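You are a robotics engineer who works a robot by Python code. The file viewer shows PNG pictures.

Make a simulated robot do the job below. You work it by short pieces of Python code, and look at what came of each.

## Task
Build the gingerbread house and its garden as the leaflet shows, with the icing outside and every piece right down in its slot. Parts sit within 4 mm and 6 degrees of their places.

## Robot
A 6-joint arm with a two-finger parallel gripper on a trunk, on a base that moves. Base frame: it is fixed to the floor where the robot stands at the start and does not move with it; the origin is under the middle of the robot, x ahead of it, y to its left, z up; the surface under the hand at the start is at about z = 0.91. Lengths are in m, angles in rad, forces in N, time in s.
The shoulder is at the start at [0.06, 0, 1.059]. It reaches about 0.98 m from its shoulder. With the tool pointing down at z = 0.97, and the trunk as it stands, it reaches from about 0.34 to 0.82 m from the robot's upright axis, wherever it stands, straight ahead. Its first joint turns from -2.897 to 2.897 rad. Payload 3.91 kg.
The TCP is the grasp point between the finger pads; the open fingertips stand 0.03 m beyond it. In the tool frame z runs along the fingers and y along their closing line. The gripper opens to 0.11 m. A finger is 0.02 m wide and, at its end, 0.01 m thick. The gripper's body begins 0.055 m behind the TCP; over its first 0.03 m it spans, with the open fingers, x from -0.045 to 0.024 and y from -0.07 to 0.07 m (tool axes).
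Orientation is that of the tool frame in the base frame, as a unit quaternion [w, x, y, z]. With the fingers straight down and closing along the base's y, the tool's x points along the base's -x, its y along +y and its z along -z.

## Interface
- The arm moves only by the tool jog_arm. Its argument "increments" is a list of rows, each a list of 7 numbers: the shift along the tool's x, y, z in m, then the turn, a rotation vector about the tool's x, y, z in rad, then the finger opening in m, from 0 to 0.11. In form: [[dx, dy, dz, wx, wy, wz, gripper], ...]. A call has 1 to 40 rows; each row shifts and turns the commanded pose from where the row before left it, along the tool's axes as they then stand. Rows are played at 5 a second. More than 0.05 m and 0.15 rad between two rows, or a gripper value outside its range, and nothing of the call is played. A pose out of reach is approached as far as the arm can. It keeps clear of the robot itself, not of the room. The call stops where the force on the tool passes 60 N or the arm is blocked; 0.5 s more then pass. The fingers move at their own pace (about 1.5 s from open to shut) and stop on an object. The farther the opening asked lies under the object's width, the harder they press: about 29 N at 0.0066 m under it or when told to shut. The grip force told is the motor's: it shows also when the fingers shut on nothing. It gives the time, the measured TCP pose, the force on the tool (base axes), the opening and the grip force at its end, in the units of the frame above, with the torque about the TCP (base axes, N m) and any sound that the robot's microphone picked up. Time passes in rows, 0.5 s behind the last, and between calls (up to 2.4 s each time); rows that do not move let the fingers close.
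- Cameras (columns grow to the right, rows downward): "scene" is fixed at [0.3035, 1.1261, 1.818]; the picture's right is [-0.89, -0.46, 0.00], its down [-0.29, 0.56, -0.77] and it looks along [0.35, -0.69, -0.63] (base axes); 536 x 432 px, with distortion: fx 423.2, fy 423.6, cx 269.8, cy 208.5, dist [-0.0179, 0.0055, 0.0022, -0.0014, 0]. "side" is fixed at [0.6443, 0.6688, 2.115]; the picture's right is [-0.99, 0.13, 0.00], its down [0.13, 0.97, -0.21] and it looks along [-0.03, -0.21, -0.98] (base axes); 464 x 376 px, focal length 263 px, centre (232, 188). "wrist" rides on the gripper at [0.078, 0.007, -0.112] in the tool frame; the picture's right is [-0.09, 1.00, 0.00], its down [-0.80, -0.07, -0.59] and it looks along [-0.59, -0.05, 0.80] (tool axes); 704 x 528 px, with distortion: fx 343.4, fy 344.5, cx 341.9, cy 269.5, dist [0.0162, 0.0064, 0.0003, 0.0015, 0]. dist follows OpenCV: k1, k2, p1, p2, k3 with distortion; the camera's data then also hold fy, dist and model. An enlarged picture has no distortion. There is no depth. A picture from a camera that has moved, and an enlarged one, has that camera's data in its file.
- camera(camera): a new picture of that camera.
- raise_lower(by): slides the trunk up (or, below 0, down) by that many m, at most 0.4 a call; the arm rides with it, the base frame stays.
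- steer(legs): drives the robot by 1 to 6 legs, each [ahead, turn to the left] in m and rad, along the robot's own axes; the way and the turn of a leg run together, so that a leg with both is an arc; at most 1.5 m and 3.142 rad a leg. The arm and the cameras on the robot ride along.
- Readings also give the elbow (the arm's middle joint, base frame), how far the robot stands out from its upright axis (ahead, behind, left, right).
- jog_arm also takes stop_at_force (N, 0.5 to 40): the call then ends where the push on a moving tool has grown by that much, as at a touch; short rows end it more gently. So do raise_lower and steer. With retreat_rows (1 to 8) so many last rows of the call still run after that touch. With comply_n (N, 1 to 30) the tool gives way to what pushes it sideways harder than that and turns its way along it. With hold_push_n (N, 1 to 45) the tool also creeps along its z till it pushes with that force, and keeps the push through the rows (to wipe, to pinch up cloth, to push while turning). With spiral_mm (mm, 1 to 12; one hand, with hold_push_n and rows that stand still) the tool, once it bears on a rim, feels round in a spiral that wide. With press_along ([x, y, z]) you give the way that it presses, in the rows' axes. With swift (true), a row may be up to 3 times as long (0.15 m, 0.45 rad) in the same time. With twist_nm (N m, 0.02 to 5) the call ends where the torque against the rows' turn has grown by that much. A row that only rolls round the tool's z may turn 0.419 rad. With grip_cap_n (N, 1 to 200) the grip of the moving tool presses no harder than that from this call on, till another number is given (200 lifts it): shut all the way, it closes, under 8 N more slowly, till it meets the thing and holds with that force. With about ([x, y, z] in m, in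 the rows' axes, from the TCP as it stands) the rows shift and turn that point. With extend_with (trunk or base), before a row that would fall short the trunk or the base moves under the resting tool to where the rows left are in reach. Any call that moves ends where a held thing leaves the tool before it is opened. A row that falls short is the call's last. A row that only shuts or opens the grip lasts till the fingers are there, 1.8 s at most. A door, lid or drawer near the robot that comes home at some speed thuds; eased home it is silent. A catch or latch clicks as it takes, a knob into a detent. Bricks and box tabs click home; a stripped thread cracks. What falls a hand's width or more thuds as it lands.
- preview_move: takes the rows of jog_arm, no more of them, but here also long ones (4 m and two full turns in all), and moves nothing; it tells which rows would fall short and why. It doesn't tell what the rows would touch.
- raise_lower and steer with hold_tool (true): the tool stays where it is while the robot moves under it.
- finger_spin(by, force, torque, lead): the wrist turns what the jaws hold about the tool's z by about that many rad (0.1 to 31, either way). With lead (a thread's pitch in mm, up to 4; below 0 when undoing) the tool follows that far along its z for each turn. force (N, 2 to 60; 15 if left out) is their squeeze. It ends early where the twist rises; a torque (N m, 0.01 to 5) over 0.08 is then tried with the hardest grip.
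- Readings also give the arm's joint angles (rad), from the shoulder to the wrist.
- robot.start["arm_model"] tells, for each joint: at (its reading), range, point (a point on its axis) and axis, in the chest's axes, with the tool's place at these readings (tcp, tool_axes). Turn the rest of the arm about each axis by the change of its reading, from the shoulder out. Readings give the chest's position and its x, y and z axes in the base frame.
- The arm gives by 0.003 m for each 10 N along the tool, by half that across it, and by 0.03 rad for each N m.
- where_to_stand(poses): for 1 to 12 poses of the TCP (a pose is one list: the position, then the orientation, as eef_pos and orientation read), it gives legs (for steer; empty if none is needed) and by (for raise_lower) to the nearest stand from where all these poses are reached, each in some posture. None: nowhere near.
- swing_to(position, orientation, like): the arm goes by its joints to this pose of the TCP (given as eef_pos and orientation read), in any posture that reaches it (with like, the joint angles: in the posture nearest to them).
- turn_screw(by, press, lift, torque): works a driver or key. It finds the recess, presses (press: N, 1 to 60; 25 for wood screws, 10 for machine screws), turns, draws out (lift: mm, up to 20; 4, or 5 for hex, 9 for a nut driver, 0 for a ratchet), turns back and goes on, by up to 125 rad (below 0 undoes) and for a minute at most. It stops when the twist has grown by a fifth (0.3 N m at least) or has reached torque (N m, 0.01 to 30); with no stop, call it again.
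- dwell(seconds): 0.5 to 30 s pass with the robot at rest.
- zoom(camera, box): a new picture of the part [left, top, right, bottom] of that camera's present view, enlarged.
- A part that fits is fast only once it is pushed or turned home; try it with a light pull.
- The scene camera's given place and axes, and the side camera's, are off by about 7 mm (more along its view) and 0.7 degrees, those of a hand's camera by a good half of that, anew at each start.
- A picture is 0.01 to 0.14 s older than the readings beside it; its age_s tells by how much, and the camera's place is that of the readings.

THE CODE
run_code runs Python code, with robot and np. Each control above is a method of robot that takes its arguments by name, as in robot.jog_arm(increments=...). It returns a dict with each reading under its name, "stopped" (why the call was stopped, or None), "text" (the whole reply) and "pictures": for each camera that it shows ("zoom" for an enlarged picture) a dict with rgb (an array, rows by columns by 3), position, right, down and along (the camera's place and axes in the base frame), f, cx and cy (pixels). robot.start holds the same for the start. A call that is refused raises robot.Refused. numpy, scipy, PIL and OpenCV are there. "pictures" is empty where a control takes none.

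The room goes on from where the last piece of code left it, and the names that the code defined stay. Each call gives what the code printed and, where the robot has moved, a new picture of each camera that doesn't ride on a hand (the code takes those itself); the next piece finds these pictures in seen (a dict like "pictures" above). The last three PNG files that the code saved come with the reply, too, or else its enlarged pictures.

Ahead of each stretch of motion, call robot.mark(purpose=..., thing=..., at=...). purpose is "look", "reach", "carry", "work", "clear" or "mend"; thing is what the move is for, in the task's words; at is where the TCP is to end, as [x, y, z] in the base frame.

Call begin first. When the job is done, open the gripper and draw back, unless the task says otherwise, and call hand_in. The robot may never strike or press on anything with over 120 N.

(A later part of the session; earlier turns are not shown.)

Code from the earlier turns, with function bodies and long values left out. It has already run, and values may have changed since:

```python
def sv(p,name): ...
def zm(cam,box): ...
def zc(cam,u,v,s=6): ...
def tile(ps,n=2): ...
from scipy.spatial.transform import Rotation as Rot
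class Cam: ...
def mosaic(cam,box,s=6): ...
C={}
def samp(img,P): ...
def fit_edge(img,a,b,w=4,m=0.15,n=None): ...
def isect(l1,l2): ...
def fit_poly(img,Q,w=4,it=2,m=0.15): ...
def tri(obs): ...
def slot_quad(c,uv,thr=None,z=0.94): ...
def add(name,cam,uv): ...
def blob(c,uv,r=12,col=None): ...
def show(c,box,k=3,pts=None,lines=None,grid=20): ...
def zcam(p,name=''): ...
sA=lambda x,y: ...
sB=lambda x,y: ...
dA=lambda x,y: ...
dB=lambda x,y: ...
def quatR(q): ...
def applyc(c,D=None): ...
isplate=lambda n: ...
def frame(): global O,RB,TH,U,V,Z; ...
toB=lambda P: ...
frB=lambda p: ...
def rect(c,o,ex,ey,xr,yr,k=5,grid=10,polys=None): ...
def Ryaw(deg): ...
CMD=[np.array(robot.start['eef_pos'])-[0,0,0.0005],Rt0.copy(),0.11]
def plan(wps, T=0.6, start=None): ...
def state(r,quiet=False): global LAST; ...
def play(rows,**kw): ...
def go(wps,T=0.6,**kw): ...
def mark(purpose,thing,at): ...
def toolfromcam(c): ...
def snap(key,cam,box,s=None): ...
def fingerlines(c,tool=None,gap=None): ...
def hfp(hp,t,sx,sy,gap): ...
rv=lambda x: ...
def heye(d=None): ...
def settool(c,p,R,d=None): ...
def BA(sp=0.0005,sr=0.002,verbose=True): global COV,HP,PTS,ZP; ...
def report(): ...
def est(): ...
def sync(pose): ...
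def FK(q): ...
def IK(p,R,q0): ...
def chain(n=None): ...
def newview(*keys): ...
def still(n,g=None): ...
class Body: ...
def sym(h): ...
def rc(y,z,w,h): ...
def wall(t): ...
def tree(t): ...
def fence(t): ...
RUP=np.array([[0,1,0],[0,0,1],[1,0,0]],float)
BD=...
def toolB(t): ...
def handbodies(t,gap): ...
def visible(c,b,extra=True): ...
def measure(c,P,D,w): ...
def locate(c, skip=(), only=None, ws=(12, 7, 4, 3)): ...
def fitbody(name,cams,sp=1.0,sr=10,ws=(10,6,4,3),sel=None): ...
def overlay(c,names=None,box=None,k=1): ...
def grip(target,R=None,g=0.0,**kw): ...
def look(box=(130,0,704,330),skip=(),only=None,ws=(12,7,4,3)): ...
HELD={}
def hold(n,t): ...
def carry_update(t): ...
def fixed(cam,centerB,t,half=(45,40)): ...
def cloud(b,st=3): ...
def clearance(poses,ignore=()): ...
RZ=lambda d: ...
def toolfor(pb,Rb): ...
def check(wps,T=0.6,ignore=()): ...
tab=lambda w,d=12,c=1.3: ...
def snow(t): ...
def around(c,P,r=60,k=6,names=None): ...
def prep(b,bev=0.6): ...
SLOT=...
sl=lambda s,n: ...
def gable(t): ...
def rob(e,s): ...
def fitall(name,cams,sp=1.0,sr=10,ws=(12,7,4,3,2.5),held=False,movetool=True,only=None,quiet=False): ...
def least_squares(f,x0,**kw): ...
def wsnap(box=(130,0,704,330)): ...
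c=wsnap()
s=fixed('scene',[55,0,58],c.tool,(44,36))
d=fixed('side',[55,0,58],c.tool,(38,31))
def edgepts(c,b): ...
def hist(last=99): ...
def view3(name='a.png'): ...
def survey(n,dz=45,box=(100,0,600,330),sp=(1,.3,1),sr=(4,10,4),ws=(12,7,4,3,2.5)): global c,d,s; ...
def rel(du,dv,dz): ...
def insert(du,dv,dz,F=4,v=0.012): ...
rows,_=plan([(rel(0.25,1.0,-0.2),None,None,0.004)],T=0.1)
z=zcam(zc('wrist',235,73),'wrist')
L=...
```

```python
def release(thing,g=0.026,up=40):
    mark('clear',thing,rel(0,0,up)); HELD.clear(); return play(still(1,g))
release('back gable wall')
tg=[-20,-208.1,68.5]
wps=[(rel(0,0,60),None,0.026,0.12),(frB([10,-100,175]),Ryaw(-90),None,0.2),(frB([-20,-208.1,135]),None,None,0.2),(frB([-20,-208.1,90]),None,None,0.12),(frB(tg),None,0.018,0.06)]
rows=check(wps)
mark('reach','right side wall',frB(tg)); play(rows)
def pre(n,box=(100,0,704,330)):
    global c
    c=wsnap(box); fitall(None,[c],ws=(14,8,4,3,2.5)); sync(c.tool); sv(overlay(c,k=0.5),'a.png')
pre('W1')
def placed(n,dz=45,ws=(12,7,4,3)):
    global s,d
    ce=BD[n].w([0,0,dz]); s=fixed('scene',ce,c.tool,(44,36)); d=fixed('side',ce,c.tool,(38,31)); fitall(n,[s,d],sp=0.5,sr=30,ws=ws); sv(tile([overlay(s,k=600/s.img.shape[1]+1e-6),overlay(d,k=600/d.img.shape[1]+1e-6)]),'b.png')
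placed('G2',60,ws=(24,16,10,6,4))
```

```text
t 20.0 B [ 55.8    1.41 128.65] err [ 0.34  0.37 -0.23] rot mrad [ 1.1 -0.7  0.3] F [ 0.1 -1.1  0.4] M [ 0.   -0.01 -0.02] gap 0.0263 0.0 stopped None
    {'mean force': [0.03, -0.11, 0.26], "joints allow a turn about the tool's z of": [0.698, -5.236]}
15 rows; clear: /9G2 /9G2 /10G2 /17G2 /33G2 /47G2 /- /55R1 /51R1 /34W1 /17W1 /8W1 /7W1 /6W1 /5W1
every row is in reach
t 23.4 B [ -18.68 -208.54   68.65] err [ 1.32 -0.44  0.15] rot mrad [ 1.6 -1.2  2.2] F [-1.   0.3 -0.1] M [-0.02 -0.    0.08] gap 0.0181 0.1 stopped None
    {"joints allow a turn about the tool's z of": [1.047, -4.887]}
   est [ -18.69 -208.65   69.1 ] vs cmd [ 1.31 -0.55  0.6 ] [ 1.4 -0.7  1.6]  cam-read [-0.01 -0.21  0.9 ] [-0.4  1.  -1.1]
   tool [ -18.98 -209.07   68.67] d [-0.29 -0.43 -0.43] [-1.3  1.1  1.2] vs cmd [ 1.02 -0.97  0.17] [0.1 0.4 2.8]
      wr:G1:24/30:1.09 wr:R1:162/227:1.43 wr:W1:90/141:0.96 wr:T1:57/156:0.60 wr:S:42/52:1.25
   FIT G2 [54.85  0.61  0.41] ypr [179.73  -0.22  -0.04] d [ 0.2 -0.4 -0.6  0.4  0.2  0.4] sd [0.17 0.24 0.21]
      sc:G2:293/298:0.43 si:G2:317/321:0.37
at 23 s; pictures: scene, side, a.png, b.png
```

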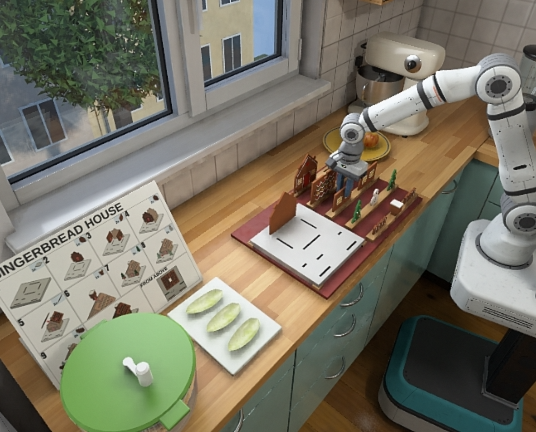

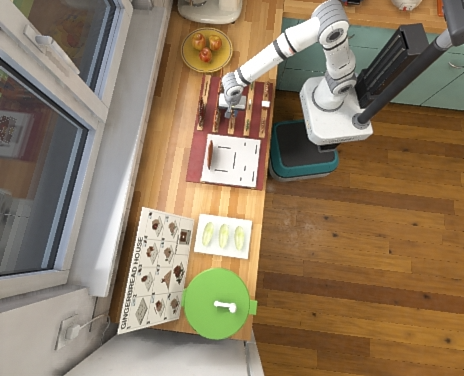

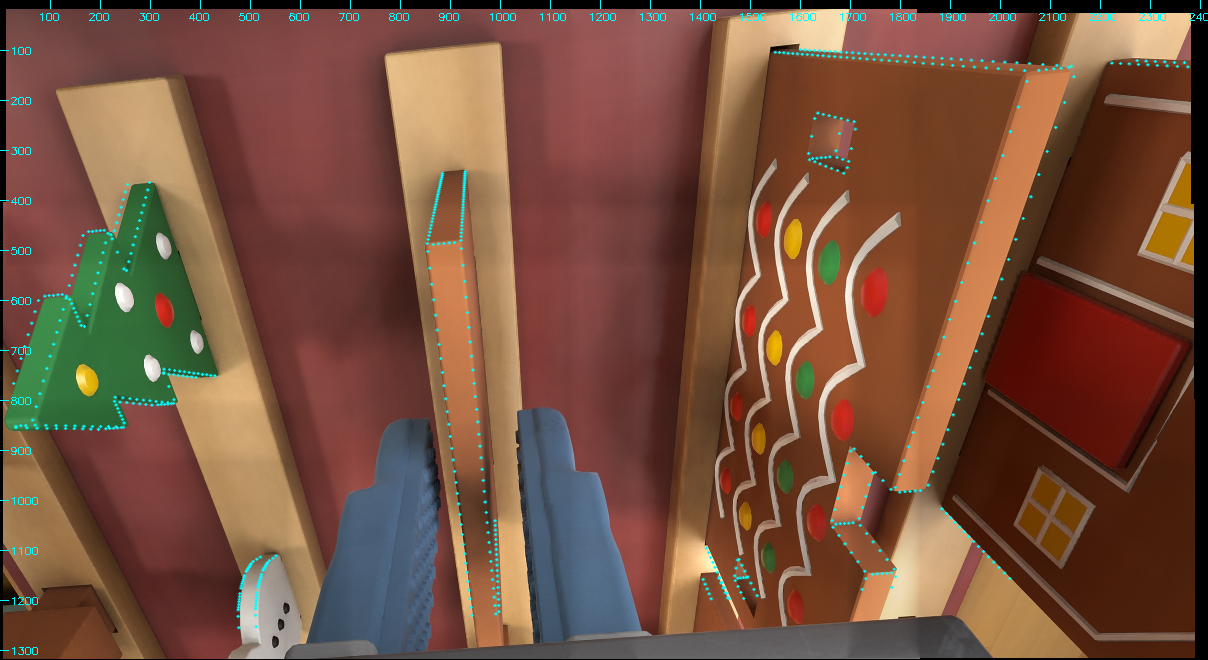

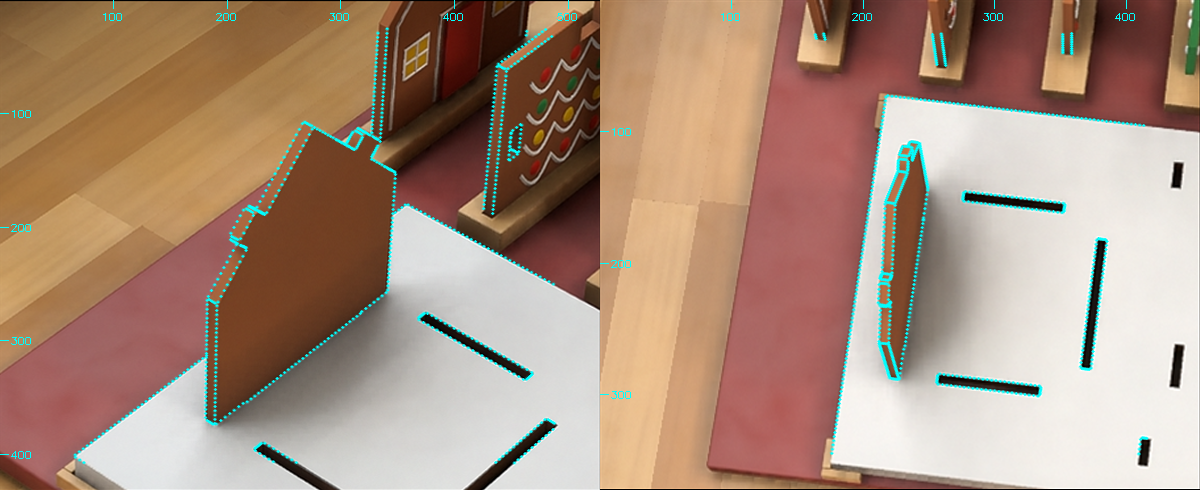

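```python
def take(n,tg,R,box=(100,0,704,330)):
    global c
    grip(tg,R); c=wsnap(box); fitall(n,[c],sp=0.25,sr=5,ws=(12,7,4,3)); sync(c.tool); hold(n,c.tool); sv(overlay(c,k=0.4),'a.png')
take('W1',[-19.85,-208.3,68.6],Ryaw(-90))
pH,RH=toolfor([-4,-57,20],RZ(90))
wps=[(rel(0,0,20),None,0,0.05),(frB([-20,-200,125]),None,0,0.15),(frB([-22,-125,160]),Ryaw(-70),0,0.15),(frB([-14,-60,135]),Ryaw(-8),0,0.15),(pH+[0,0,0.018],RH,0,0.1),(pH,RH,0,0.05)]
rows=check(wps)
```

```text
t 24.7 B [ -19.27 -207.86   69.85] err [0.58 0.44 1.25] rot mrad [ 1.6 -1.2  0.6] F [ 1.3  0.2 -0.4] M [ 0.02 -0.03 -0.01] gap 0.0047 29.5 stopped None
    {'mean force': [0.11, 0.03, 0.15], "joints allow a turn about the tool's z of": [1.047, -4.887]}
   est [ -20.1  -207.94   69.29] vs cmd [-0.25  0.36  0.69] [ 1.4 -1.4  0.6]  cam-read [-1.66 -0.14 -1.11] [-0.3 -0.3  0.1]
   tool [ -20.13 -207.92   68.9 ] d [-0.03  0.02 -0.39] [-0.7  0.5  1.7] vs cmd [-0.28  0.38  0.3 ] [ 0.8 -0.9  2.3]
   FIT W1 [ -20.3  -208.1    -4.76] ypr [ 0.07 -0.12 -0.21] d [-0.3  0.1 -0.  -2.3 -5.   6.4] sd [0.14 0.21 0.25]
      wr:G1:26/29:1.75 wr:R1:171/227:1.14 wr:R2:9/10:0.94 wr:T1:67/158:0.49 wr:S:49/53:1.04 wr:W1:64/93:0.22
   held W1 [-0.24 -0.24 73.66] normal [-0.0011  1.     -0.0011] up [ 0.0044 -0.0011 -1.    ]
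21 rows; clear: 1rk2/41R1 0rk2/46R1 3rk2/53R1 19rk2/54R1 37rk2/59R1 54rk2/- 60R1/- 54R1/- 48R1/- 41R1/- 35R1/- 34R1/- 38R1/- 42G2/60G2 29G2/56G2 17G2/52G2 10G2/49G2 7G2/45G2 5G2/39G2 5G2/37G2 5G2/36G2
every row is in reach
at 25 s; pictures: scene, side, a.png
```

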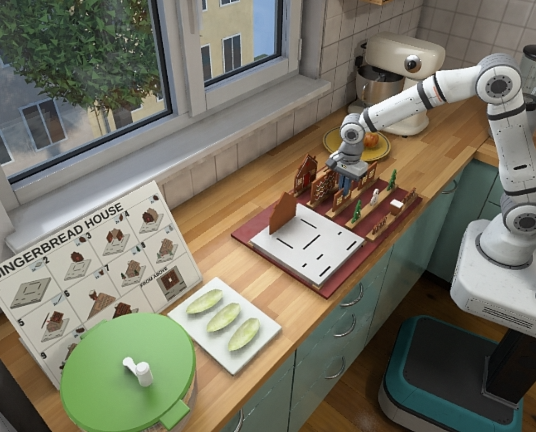

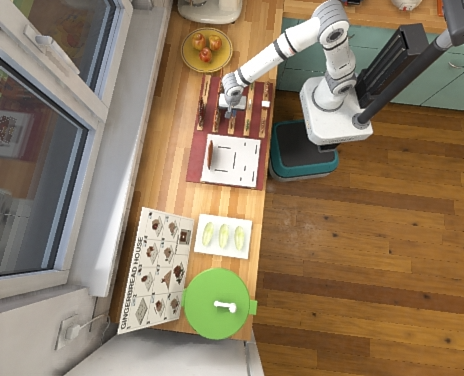

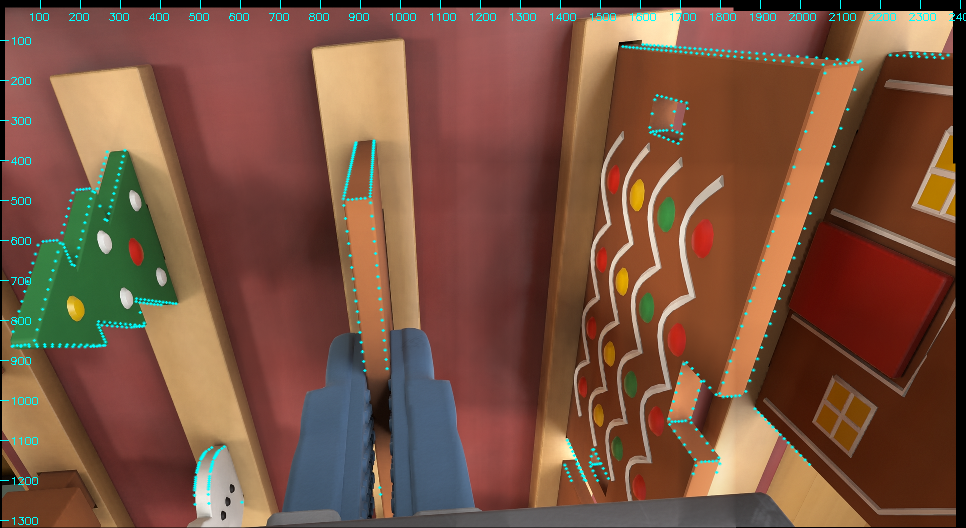

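```python
mark('carry','right side wall',toolfor([0,-57,0.5],RZ(90))[0])
H0=dict(HELD)
_survey=survey
def survey(n,dz=45,**kw):
    if n in HELD and n in H0: HELD[n]=H0[n]
    _survey(n,dz,**kw)
play(rows+still(1))
survey('W1',30,box=(100,0,704,330))
```

```text
t 29.2 B [ -5.27 -57.86  93.45] err [-1.35 -1.18 -0.22] rot mrad [ 1.8  5.8 -4.2] F [-0.7 -0.7 -0.6] M [ 0.02  0.   -0.01] gap 0.0047 28.9 stopped None
    {"joints allow a turn about the tool's z of": [2.269, -3.491]}
   est [ -4.89 -58.16  93.39] vs cmd [-0.98 -1.48 -0.27] [ 2.2  5.8 -5.5]  cam-read [ 0.75 -0.6  -0.1 ] [ 0.7  0.1 -2.6]
   tool [ -4.26 -58.17  94.03] d [ 0.63 -0.02  0.63] [3.2 0.2 0.4] vs cmd [-0.34 -1.5   0.37] [ 5.3  6.  -5. ]
   FIT W1 [ -4.51 -58.13  18.85] ypr [89.82 -0.33  0.49] d [-0.4 -0.1  1.5 -0.4  2.6 -2. ] sd [0.13 0.1  0.32]
   in hand [-0.53 -0.27 75.18] normal [ 0.0009  1.     -0.0015] up [ 0.0018 -0.0015 -1.    ]
      wr:plate:321/322:0.38 wr:G2:29/29:1.00 wr:R1:54/75:1.54 wr:W1:54/107:0.26 sc:W1:108/140:0.69 si:W1:125/128:0.33
at 29 s; pictures: scene, side, a.png
```

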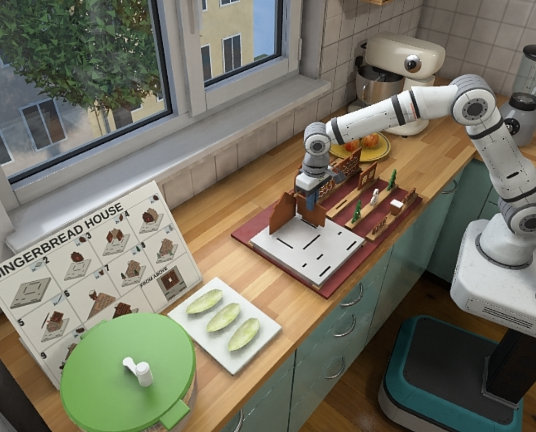

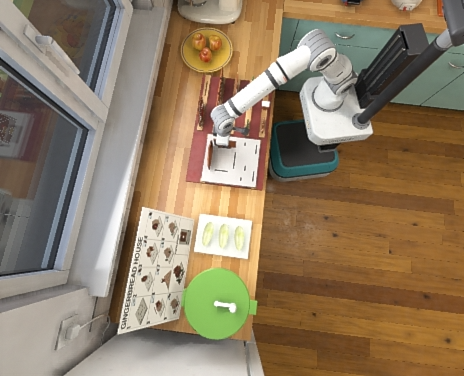

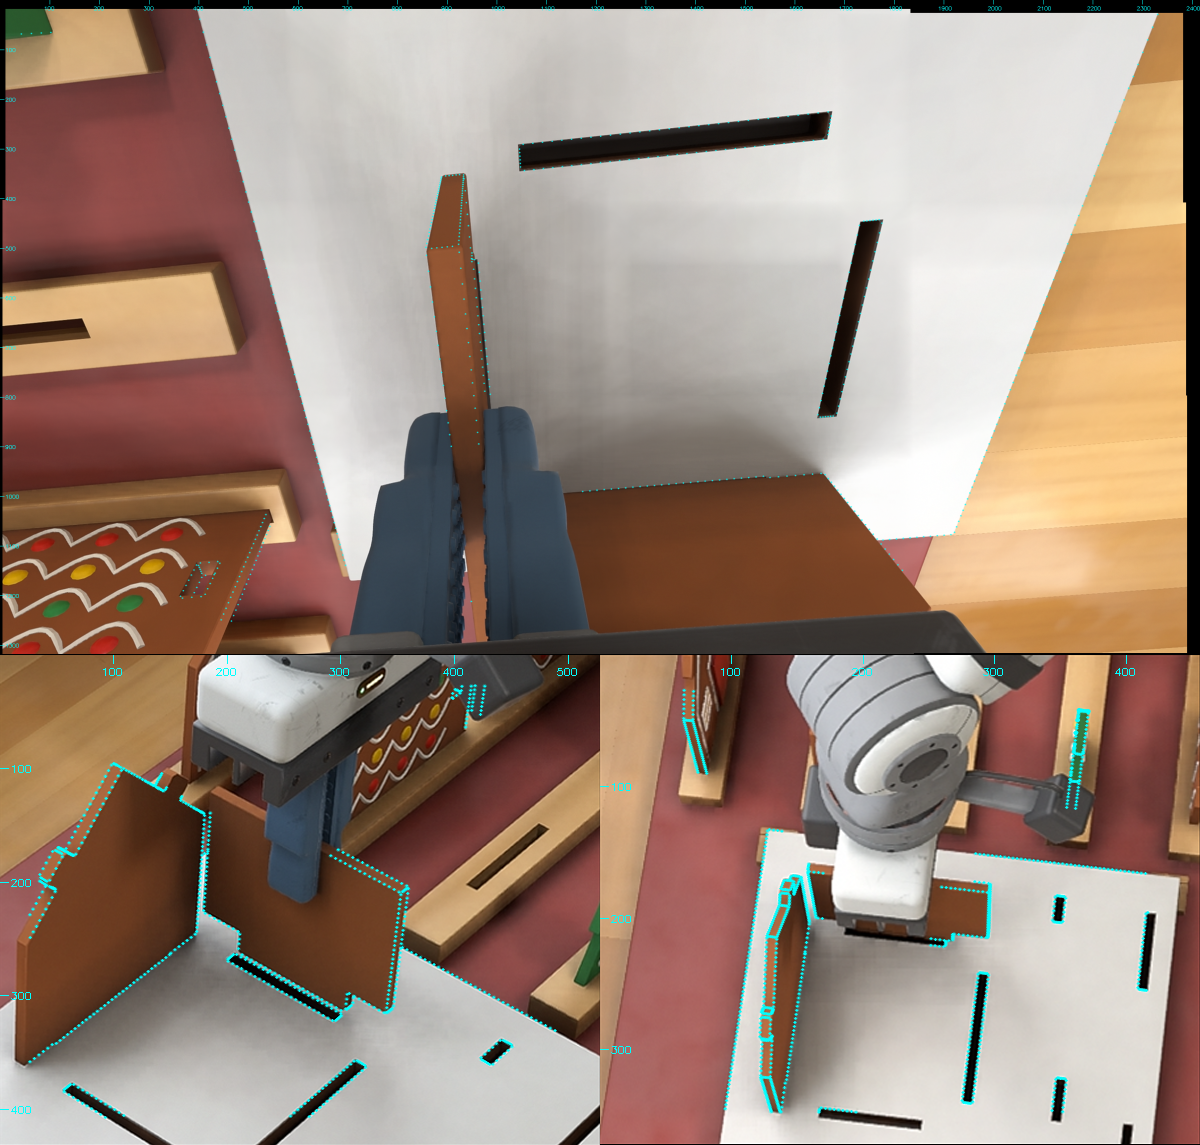

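```python
for dh in (0,0.5,1.0,1.5):
    BD['W1'].set([sym([(y,z-dh) for y,z in tab(59.4)]+[(50.8,-dh),(50.8,68.5)])]); prep(BD['W1']); HELD['W1']=H0['W1']; print(dh); fitall('W1',[c,s,d],sp=(1,.3,1),sr=(4,10,4),held=True)
b=BD['W1']; sv(rect(s,b.w([2.7,0,0]),b.R[:,1],b.R[:,2],(-60,60),(75,-20),k=12,grid=5),'a.png')
```

```text
0
   tool [ -4.26 -58.18  94.03] d [ 0.63 -0.02  0.63] [3.2 0.2 0.4] vs cmd [ 0. -0. -0.] [ 0.  0. -0.]
   FIT W1 [ -4.55 -58.14  18.85] ypr [89.8  -0.33  0.53] d [-0.4 -0.1  1.5 -0.5  3.2 -1.6] sd [0.13 0.1  0.32]
   in hand [-0.49 -0.28 75.17] normal [ 0.0006  1.     -0.0016] up [ 0.0012 -0.0016 -1.    ]
      wr:plate:321/322:0.38 wr:G2:29/29:0.98 wr:R1:53/75:1.53 wr:W1:54/107:0.22 sc:W1:101/140:0.63 si:W1:125/128:0.32
0.5
   tool [ -4.25 -58.18  94.02] d [ 0.64 -0.03  0.63] [3.2 0.2 0.4] vs cmd [ 0.01 -0.01 -0.  ] [0.1 0.1 0. ]
   FIT W1 [ -4.54 -58.14  19.31] ypr [89.82 -0.31  0.48] d [-0.4 -0.   1.   0.   2.4 -1.9] sd [0.13 0.09 0.26]
   in hand [-0.49 -0.27 74.71] normal [ 0.0009  1.     -0.0011] up [ 0.002  -0.0011 -1.    ]
      wr:plate:319/322:0.38 wr:G2:29/29:0.98 wr:R1:53/75:1.50 wr:W1:54/107:0.26 sc:W1:102/140:0.51 si:W1:123/128:0.28
1.0
   tool [ -4.26 -58.17  94.04] d [ 0.64 -0.01  0.64] [3.1 0.2 0.4] vs cmd [0.   0.   0.01] [-0.1  0.1 -0. ]
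   FIT W1 [ -4.49 -58.19  19.57] ypr [89.79 -0.25  0.39] d [-0.3 -0.   0.8  0.9  0.8 -1.4] sd [0.13 0.09 0.22]
   in hand [-0.55 -0.33 74.46] normal [ 0.0004  1.     -0.0002] up [ 0.0036 -0.0002 -1.    ]
      wr:plate:321/322:0.39 wr:G2:29/29:0.99 wr:R1:53/75:1.51 wr:W1:54/107:0.20 sc:W1:95/140:0.39 si:W1:122/128:0.29
1.5
   tool [ -4.26 -58.14  94.06] d [0.63 0.01 0.66] [2.9 0.2 0.3] vs cmd [-0.    0.03  0.03] [-0.2  0.  -0.1]
   FIT W1 [ -4.41 -58.24  19.85] ypr [89.78 -0.18  0.29] d [-0.3 -0.   0.5  2.  -1.  -1.2] sd [0.13 0.08 0.22]
   in hand [-0.63 -0.39 74.21] normal [0.0002 1.     0.0009] up [ 0.0054  0.0009 -1.    ]
      wr:plate:321/322:0.39 wr:G2:29/29:1.05 wr:R1:53/75:1.48 wr:W1:56/109:0.14 sc:W1:93/142:0.39 si:W1:123/131:0.31
at 29 s; pictures: a.png
```

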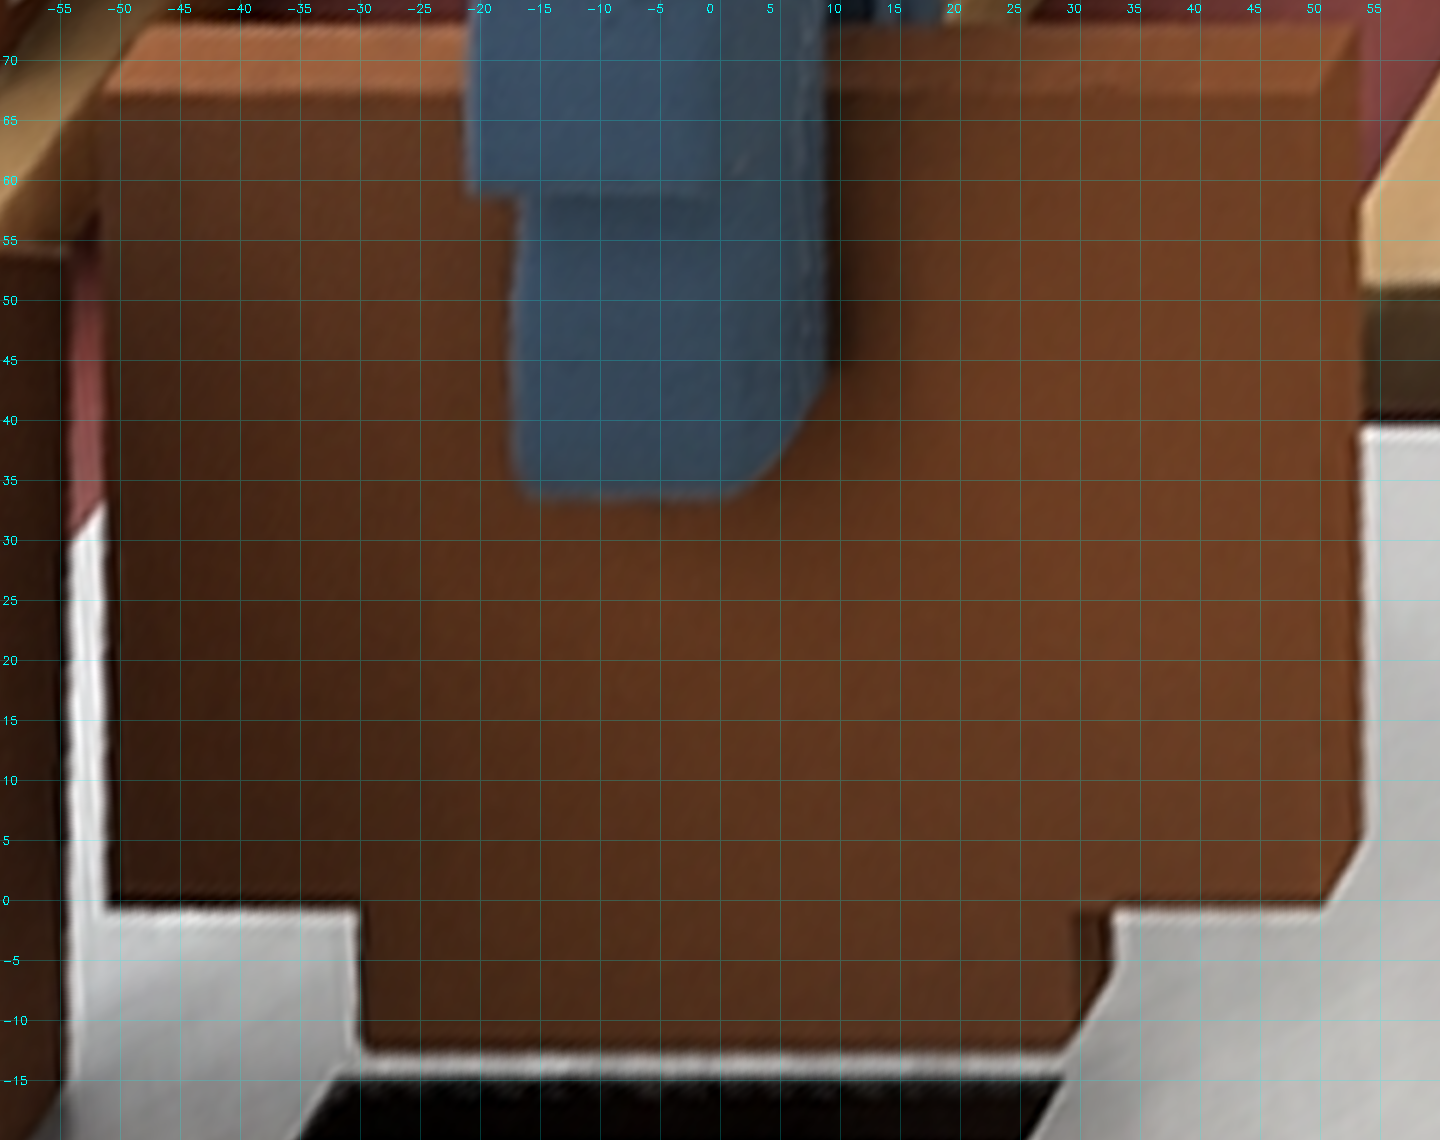

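```python
for n in ['W1','W2']: BD[n].set(wall(tab(59.8))); prep(BD[n])
HELD['W1']=H0['W1']; fitall('W1',[c,s,d],sp=(1,.3,1),sr=(4,10,4),held=True,quiet=True); sync(c.tool); H0=dict(HELD)
def align(pb,Rb,gain=0.9,v=0.012):
    p,R=toolfor(pb,Rb); R=rv(Rot.from_matrix(R@CMD[1].T).as_rotvec()*gain)@CMD[1]; p=CMD[0]+gain*(p-CMD[0])
    rows,_=plan([(p,R,None,v)],T=0.2); return play(rows+still(1))
align([-0.1,-57,14.2],RZ(90))
survey('W1',30,box=(100,0,704,330))
```

```text
t 30.3 B [ -0.45 -56.1   88.85] err [ 0.41  0.66 -1.  ] rot mrad [ 1.2 -4.7  6.1] F [-0.2 -0.1 -0.5] M [-0.02 -0.01 -0.01] gap 0.0047 29.2 stopped None
    {"joints allow a turn about the tool's z of": [2.269, -3.491]}
   est [ -0.4  -55.99  89.65] vs cmd [ 0.47  0.77 -0.19] [ 1.1 -4.4  5.8]  cam-read [0.12 0.22 1.61] [-0.3  0.6 -0.4]
   tool [ -0.24 -56.98  89.99] d [ 0.15 -0.99  0.34] [ 4.3 -0.9 -0.2] vs cmd [ 0.62 -0.22  0.15] [ 5.3 -5.3  5.6]
   FIT W1 [  0.28 -56.84  14.74] ypr [90.36 -0.38 -0.08] d [ 0.   0.   0.1 -0.7  3.1 -0.9] sd [0.12 0.11 0.32]
   in hand [-0.33 -0.19 75.25] normal [ 0.0018  1.     -0.0023] up [-0.0013 -0.0023 -1.    ]
      wr:plate:315/323:0.37 wr:G2:30/30:0.69 wr:R1:44/80:1.75 wr:W1:54/107:0.23 sc:W1:117/140:0.67 si:W1:111/128:0.44
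at 30 s; pictures: scene, side, a.png
```

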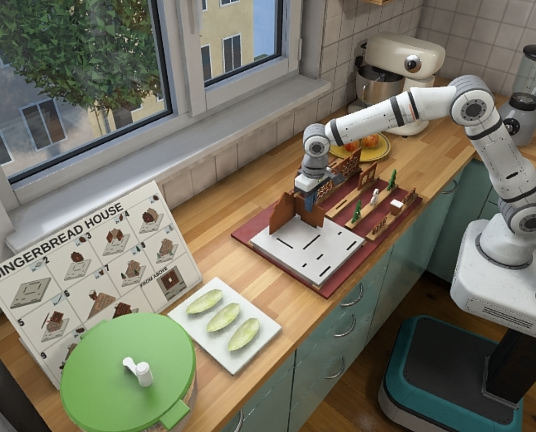

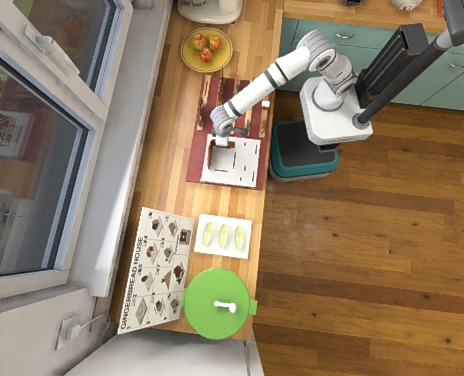

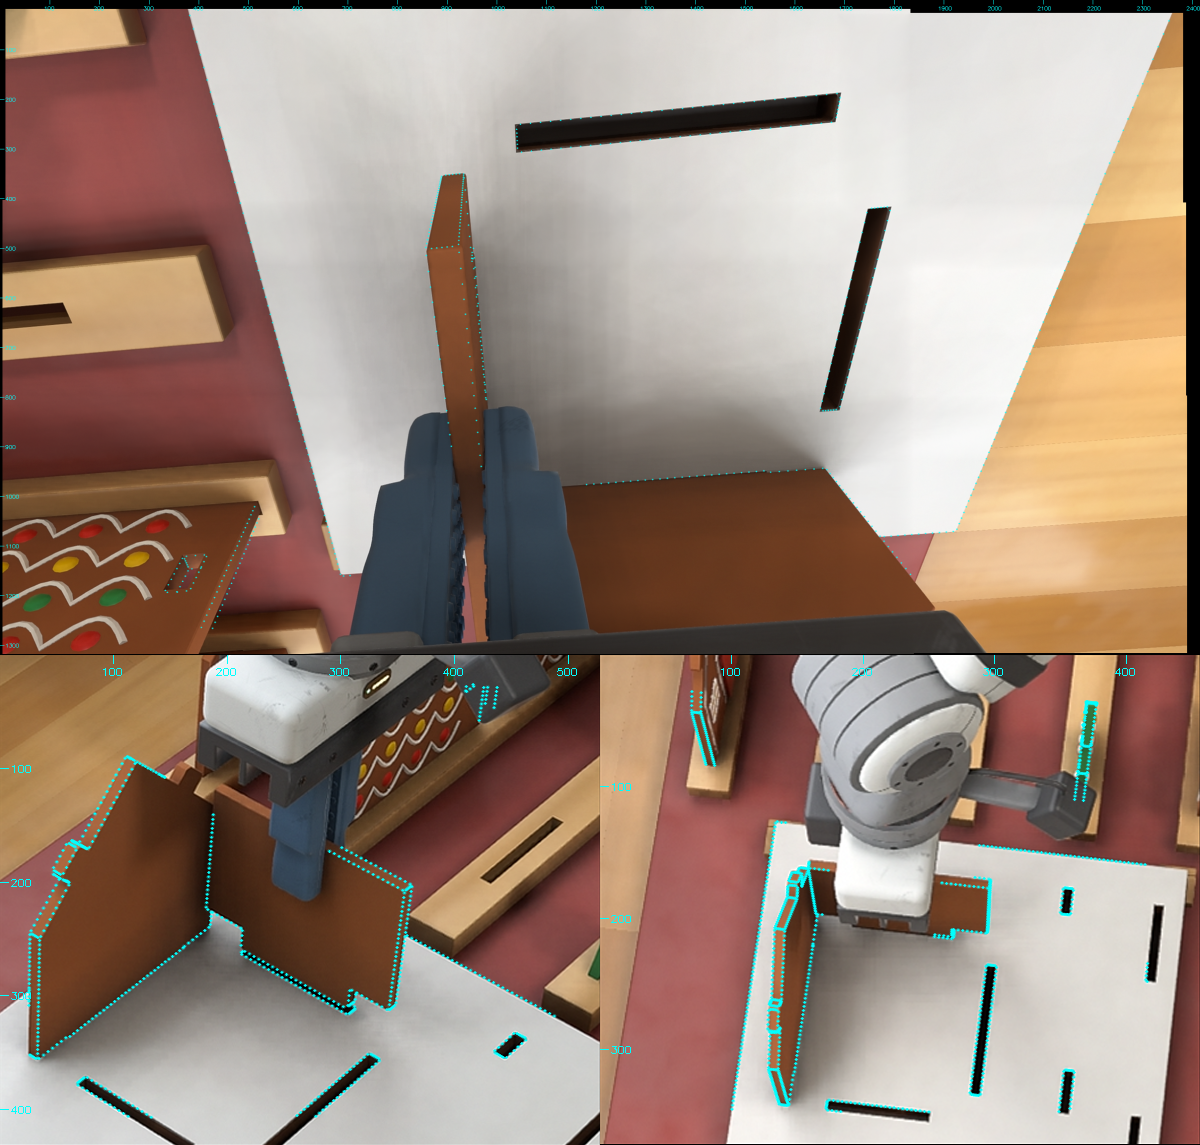

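```python
def platecheck(apply=False):
    pl=BD['plate']; p0,R0=pl.p.copy(),pl.R.copy()
    ss=fixed('scene',[-40,0,0],c.tool,(66,50)); dd=fixed('side',[-40,0,0],c.tool,(38,33))
    for q in ([ss],[dd],[ss,dd]):
        pl.p,pl.R=p0.copy(),R0.copy(); fitall('plate',q,sp=[1,1,.001],sr=[.01,.01,5],ws=(6,4),quiet=True); print('   plate',pl.p.round(2),(Rot.from_matrix(pl.R@RUP.T).as_rotvec()[2]*1000).round(1))
    if not apply: pl.p,pl.R=p0,R0
platecheck()
HELD['W1']=H0['W1']; fitall('W1',[c],sp=(1,.3,1),sr=(4,10,4),held=True,only=['plate'])
fitall('W1',[s,d],sp=1,sr=4)
```

```text
plate [ 0.03  0.07 -8.  ] 0.0
   plate [-0.03  0.06 -8.  ] 0.0
   plate [ 0.01  0.07 -8.  ] 0.0
   tool [ -0.28 -56.97  90.  ] d [ 0.12 -0.98  0.35] [ 4.2 -1.  -0.2] vs cmd [-0.03  0.01  0.02] [-0.1 -0.1 -0.1]
   FIT W1 [  0.22 -56.96  14.88] ypr [90.25 -0.32 -0.1 ] d [ 0.1 -0.  -0.   0.2  2.8  1. ] sd [0.24 0.12 0.94]
   in hand [-0.29 -0.31 75.13] normal [-0.0001  1.     -0.0014] up [-0.001  -0.0014 -1.    ]
      wr:plate:315/323:0.32 wr:W1:54/108:0.06
   FIT W1 [  0.19 -56.36  15.28] ypr [90.4  -0.44 -0.11] d [-0.   0.6  0.4  2.1 -0.2  2.6] sd [0.2  0.33 0.42]
      sc:W1:116/141:0.45 si:W1:116/128:0.35
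at 30 s; pictures: 313_zoom.png, 314_zoom.png, 315_zoom.png
```

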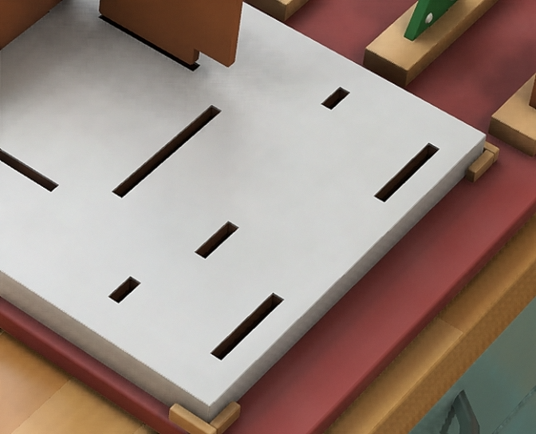

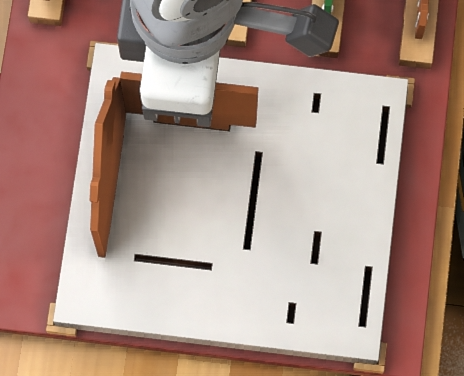

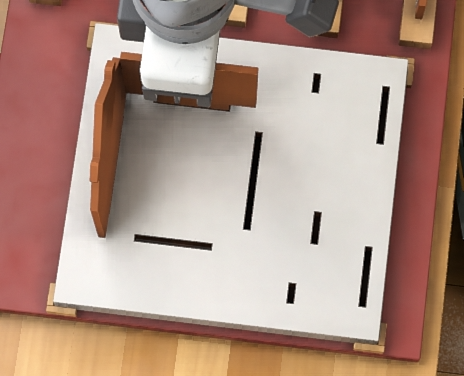

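```python
HELD['W1']=H0['W1']; carry_update(c.tool); sync(c.tool)
def insert(du,dv,dz,yaw=0,F=7,v=0.015):
    R=rv([0,0,yaw/1000])@CMD[1]
    return go([(rel(du,dv,-0.5),R,None,0.004),(rel(du,dv,-dz),None,None,v)],T=0.1,stop_at_force=F)
insert(-0.2,-0.1,17,yaw=-2.5)
survey('W1',30,box=(100,0,704,330))
```

```text
t 32.0 B [ -1.52 -56.79  75.25] err [-1.04  0.28  2.24] rot mrad [-11.9  -0.3  -3. ] F [ 0.6 -2.   1.8] M [-0.17  0.03  0.07] gap 0.0047 29.3 stopped None
    {"joints allow a turn about the tool's z of": [2.269, -3.491]}
   est [ -0.82 -56.37  74.36] vs cmd [-0.34  0.7   1.36] [-11.8   0.1  -3.7]  cam-read [ 1.4   0.83 -1.77] [ 0.3  0.8 -1.5]
   tool [ -1.05 -56.88  75.64] d [-0.23 -0.5   1.28] [ 5.7 -0.3 -1.2] vs cmd [-0.57  0.2   2.64] [-6.1 -0.2 -5. ]
   FIT W1 [ -0.55 -57.43   0.65] ypr [89.86  0.12 -0.17] d [ 0.1 -0.  -0.2  1.9  1.8  0.3] sd [0.12 0.1  0.38]
   in hand [-0.29 -0.41 74.99] normal [0.0006 1.     0.0003] up [ 0.0001  0.0003 -1.    ]
      wr:plate:307/312:0.45 wr:G2:23/23:1.28 wr:R1:41/66:1.27 wr:W1:57/105:0.20 sc:W1:110/134:0.70 si:W1:121/124:0.31
at 32 s; pictures: scene, side, a.png
```

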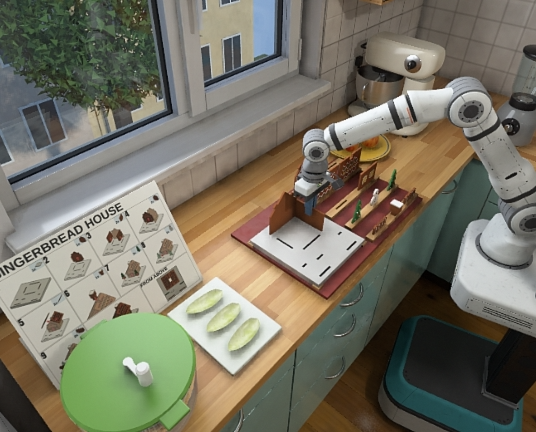

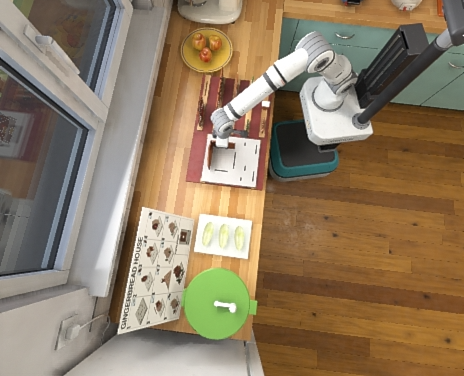

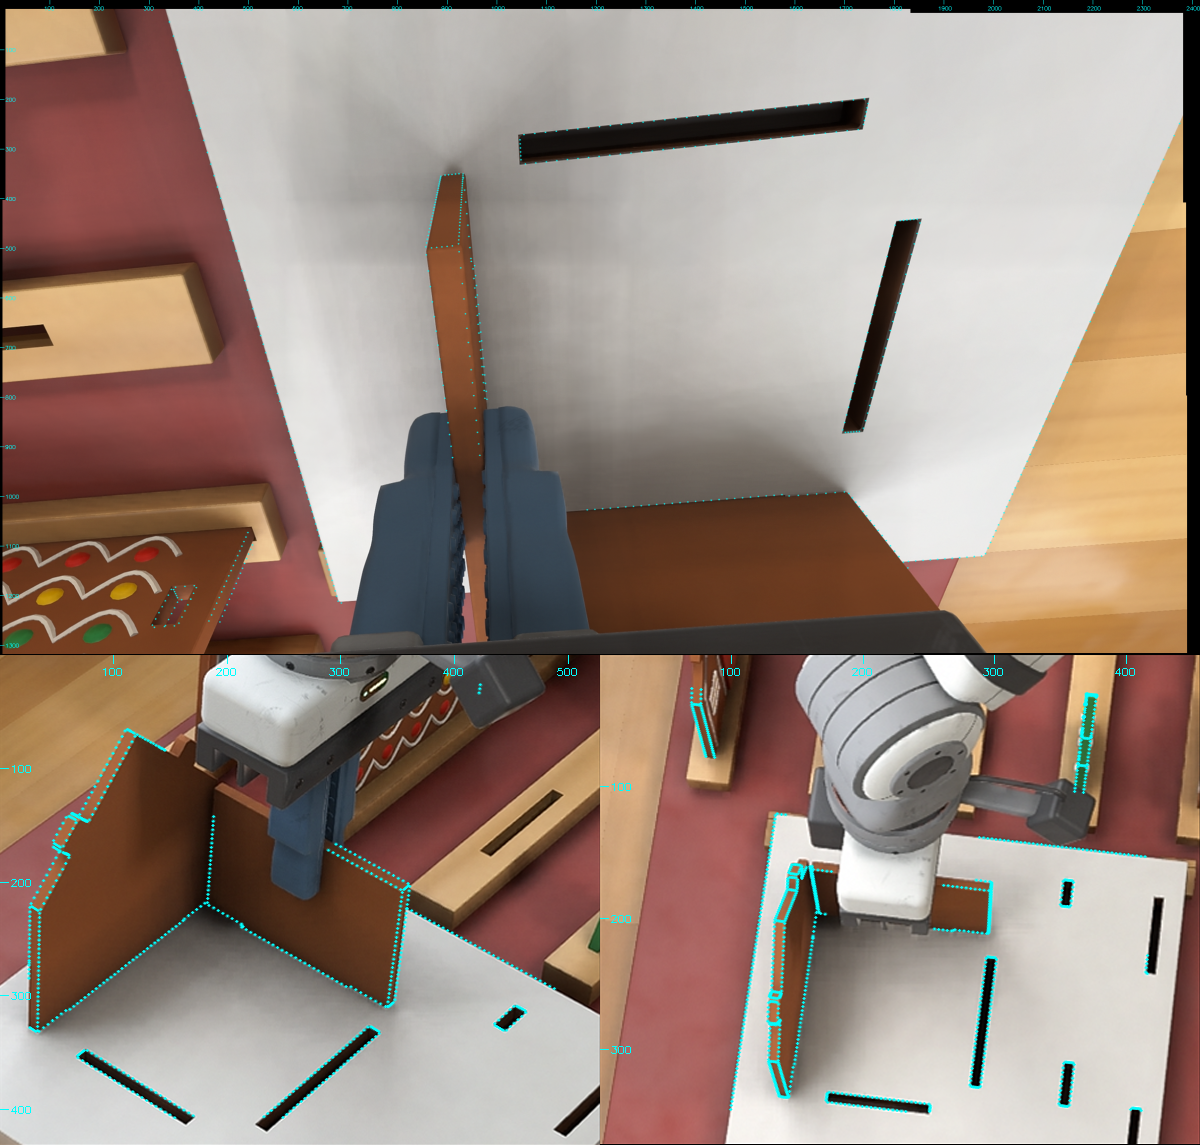

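```python
release('right side wall')
tg=[-20,-358,68.5]
wps=[(rel(0,0,45),None,0.026,0.12),(frB([-20,-130,150]),Ryaw(20),None,0.2),(frB([-20,-350,135]),Ryaw(85),None,0.2),(frB([-20,-358,108]),Ryaw(90),None,0.12),(frB([-20,-358,90]),None,None,0.12),(frB(tg),None,0.018,0.06)]
rows=check(wps)
mark('reach','left side wall',frB(tg)); play(rows+still(1,0.018))
pre('W2'); placed('W1',30,ws=(24,16,10,6,4))
```

```text
t 32.8 B [ -2.08 -56.21  73.15] err [-1.03  0.67 -2.5 ] rot mrad [-6.1  1.9  2. ] F [-0.6  0.6  0.5] M [-0.01  0.02 -0.03] gap 0.0261 0.1 stopped None
    {'mean force': [0.72, -1.16, 0.52], "joints allow a turn about the tool's z of": [2.269, -3.491]}
20 rows; clear: /9W1 /9W1 /9W1 /25W1 /39W1 /59W1 /- /- /58R1 /56R1 /54R1 /46W2 /43W2 /39W2 /28W2 /14W2 /8W2 /7W2 /6W2 /5W2
every row is in reach
t 37.1 B [ -19.01 -357.51   65.45] err [ 0.99  0.49 -3.05] rot mrad [-0.4  2.8  3.4] F [ 0.4 -0.1  1.2] M [-0.    0.02  0.01] gap 0.0179 0.1 stopped None
    {"joints allow a turn about the tool's z of": [4.363, -1.396]}
   est [ -19.37 -357.14   64.88] vs cmd [ 0.63  0.86 -3.62] [-0.9  4.   3.6]  cam-read [-0.71  0.75 -1.14] [-1.   2.4  0.5]
   tool [ -19.52 -357.02   65.41] d [-0.16  0.11  0.53] [ 0.4  0.2 -1.1] vs cmd [ 0.48  0.98 -3.09] [-0.5  4.2  2.6]
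      wr:R2:41/135:1.00 wr:W2:73/124:0.47 wr:T2:65/159:0.45 wr:S:30/50:0.98 wr:F2:36/89:1.06
   FIT W1 [ -0.55 -56.55   0.64] ypr [90.25 -0.51 -0.2 ] d [-0.   0.9 -0.  11.1 -0.5  6.8] sd [0.18 0.24 0.26]
      sc:W1:184/192:0.48 si:W1:192/192:0.31
at 37 s; pictures: scene, side, a.png, b.png
```

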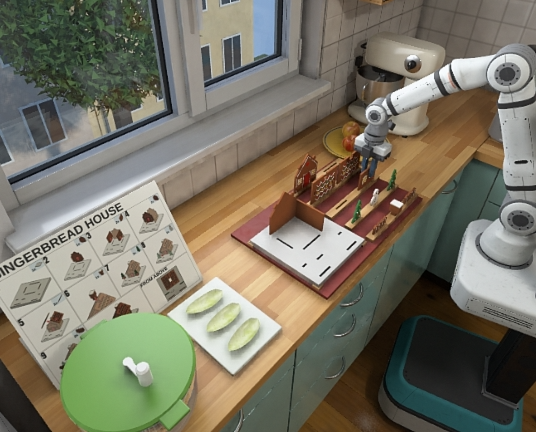

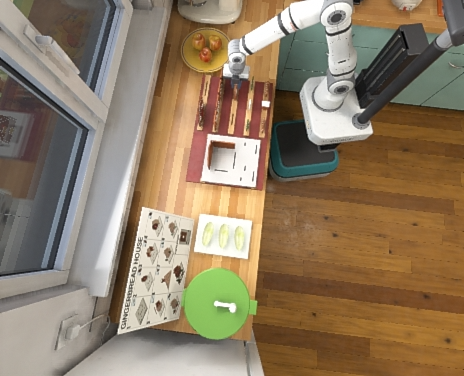

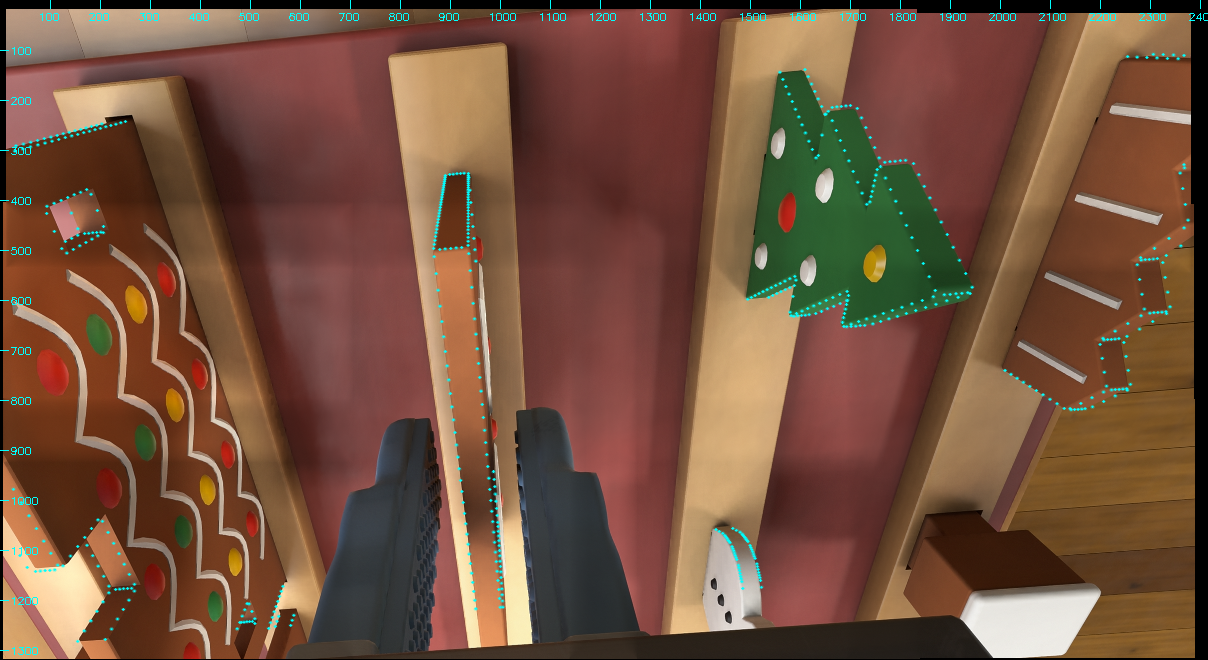

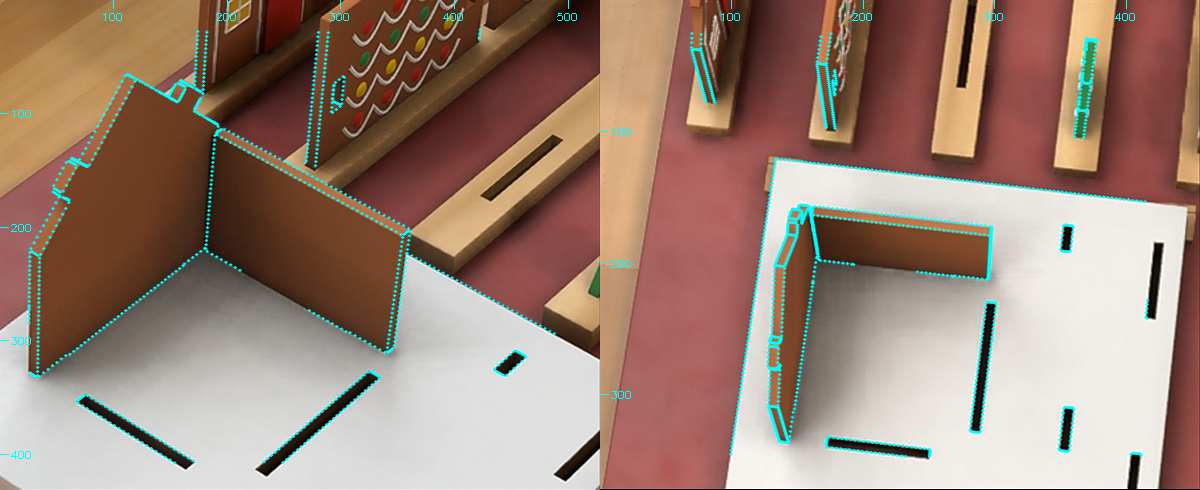

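```python
def part(R,g=0.4): return rv(Rot.from_matrix(R@CMD[1].T).as_rotvec()*g)@CMD[1]
take('W2',[-19.85,-357.8,65.6],part(Ryaw(90))); H0=dict(HELD)
pH,RH=toolfor([-4,57,20],RZ(-90))
wps=[(rel(0,0,20),None,0,0.05),(frB([-20,-345,160]),None,0,0.18),(frB([-25,-200,185]),Ryaw(55),0,0.2),(frB([-28,-20,185]),Ryaw(5),0,0.2),(frB([-20,57,178]),Ryaw(0),0,0.18),(pH+[-0.002,0,0.02],RH,0,0.13),(pH,RH,0,0.05)]
rows=check(wps)
```

```text
t 38.4 B [ -20.65 -358.76   66.05] err [-0.8  -0.96  0.45] rot mrad [-0.1  0.3  1.8] F [ 1.5 -0.5 -0.1] M [-0.03  0.05  0.01] gap 0.0052 28.9 stopped None
    {'mean force': [-0.12, -0.01, 0.26], "joints allow a turn about the tool's z of": [4.363, -1.396]}
   est [ -19.97 -359.42   66.13] vs cmd [-0.12 -1.62  0.53] [-1.1  1.8  1.5]  cam-read [ 1.37 -1.33  0.18] [-2.1  3.  -0.6]
   tool [ -20.14 -358.36   66.53] d [-0.17  1.06  0.4 ] [ 0.3 -1.4 -1.3] vs cmd [-0.29 -0.56  0.93] [-0.8  0.3  0.2]
   FIT W2 [ -19.76 -357.96   -4.56] ypr [-0.09 -0.02  0.12] d [-0.1 -0.  -0.   2.1  3.9  2.7] sd [0.15 0.21 0.25]
      wr:R2:42/131:1.28 wr:T2:79/159:0.89 wr:S:46/48:1.44 wr:F2:65/96:1.10 wr:W2:49/91:0.15
   held W2 [-0.47 -0.58 71.09] normal [ 0.0034 -1.     -0.0033] up [ 0.0032  0.0033 -1.    ]
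25 rows; clear: 1rk2/39R2 0rk2/43R2 6rk2/53R2 28rk2/55R2 54rk2/- -/- -/- 60R1/- 57R1/- 55R1/- 52R1/- 49T1/- 53W1/- 37W1/- 33W1/- 29G2/- 27G2/- 24G2/- 20G2/- 15G2/56G2 11G2/51G2 8G2/46G2 6G2/38G2 6G2/36G2 6G2/35G2
every row is in reach
at 38 s; pictures: scene, side, a.png
```

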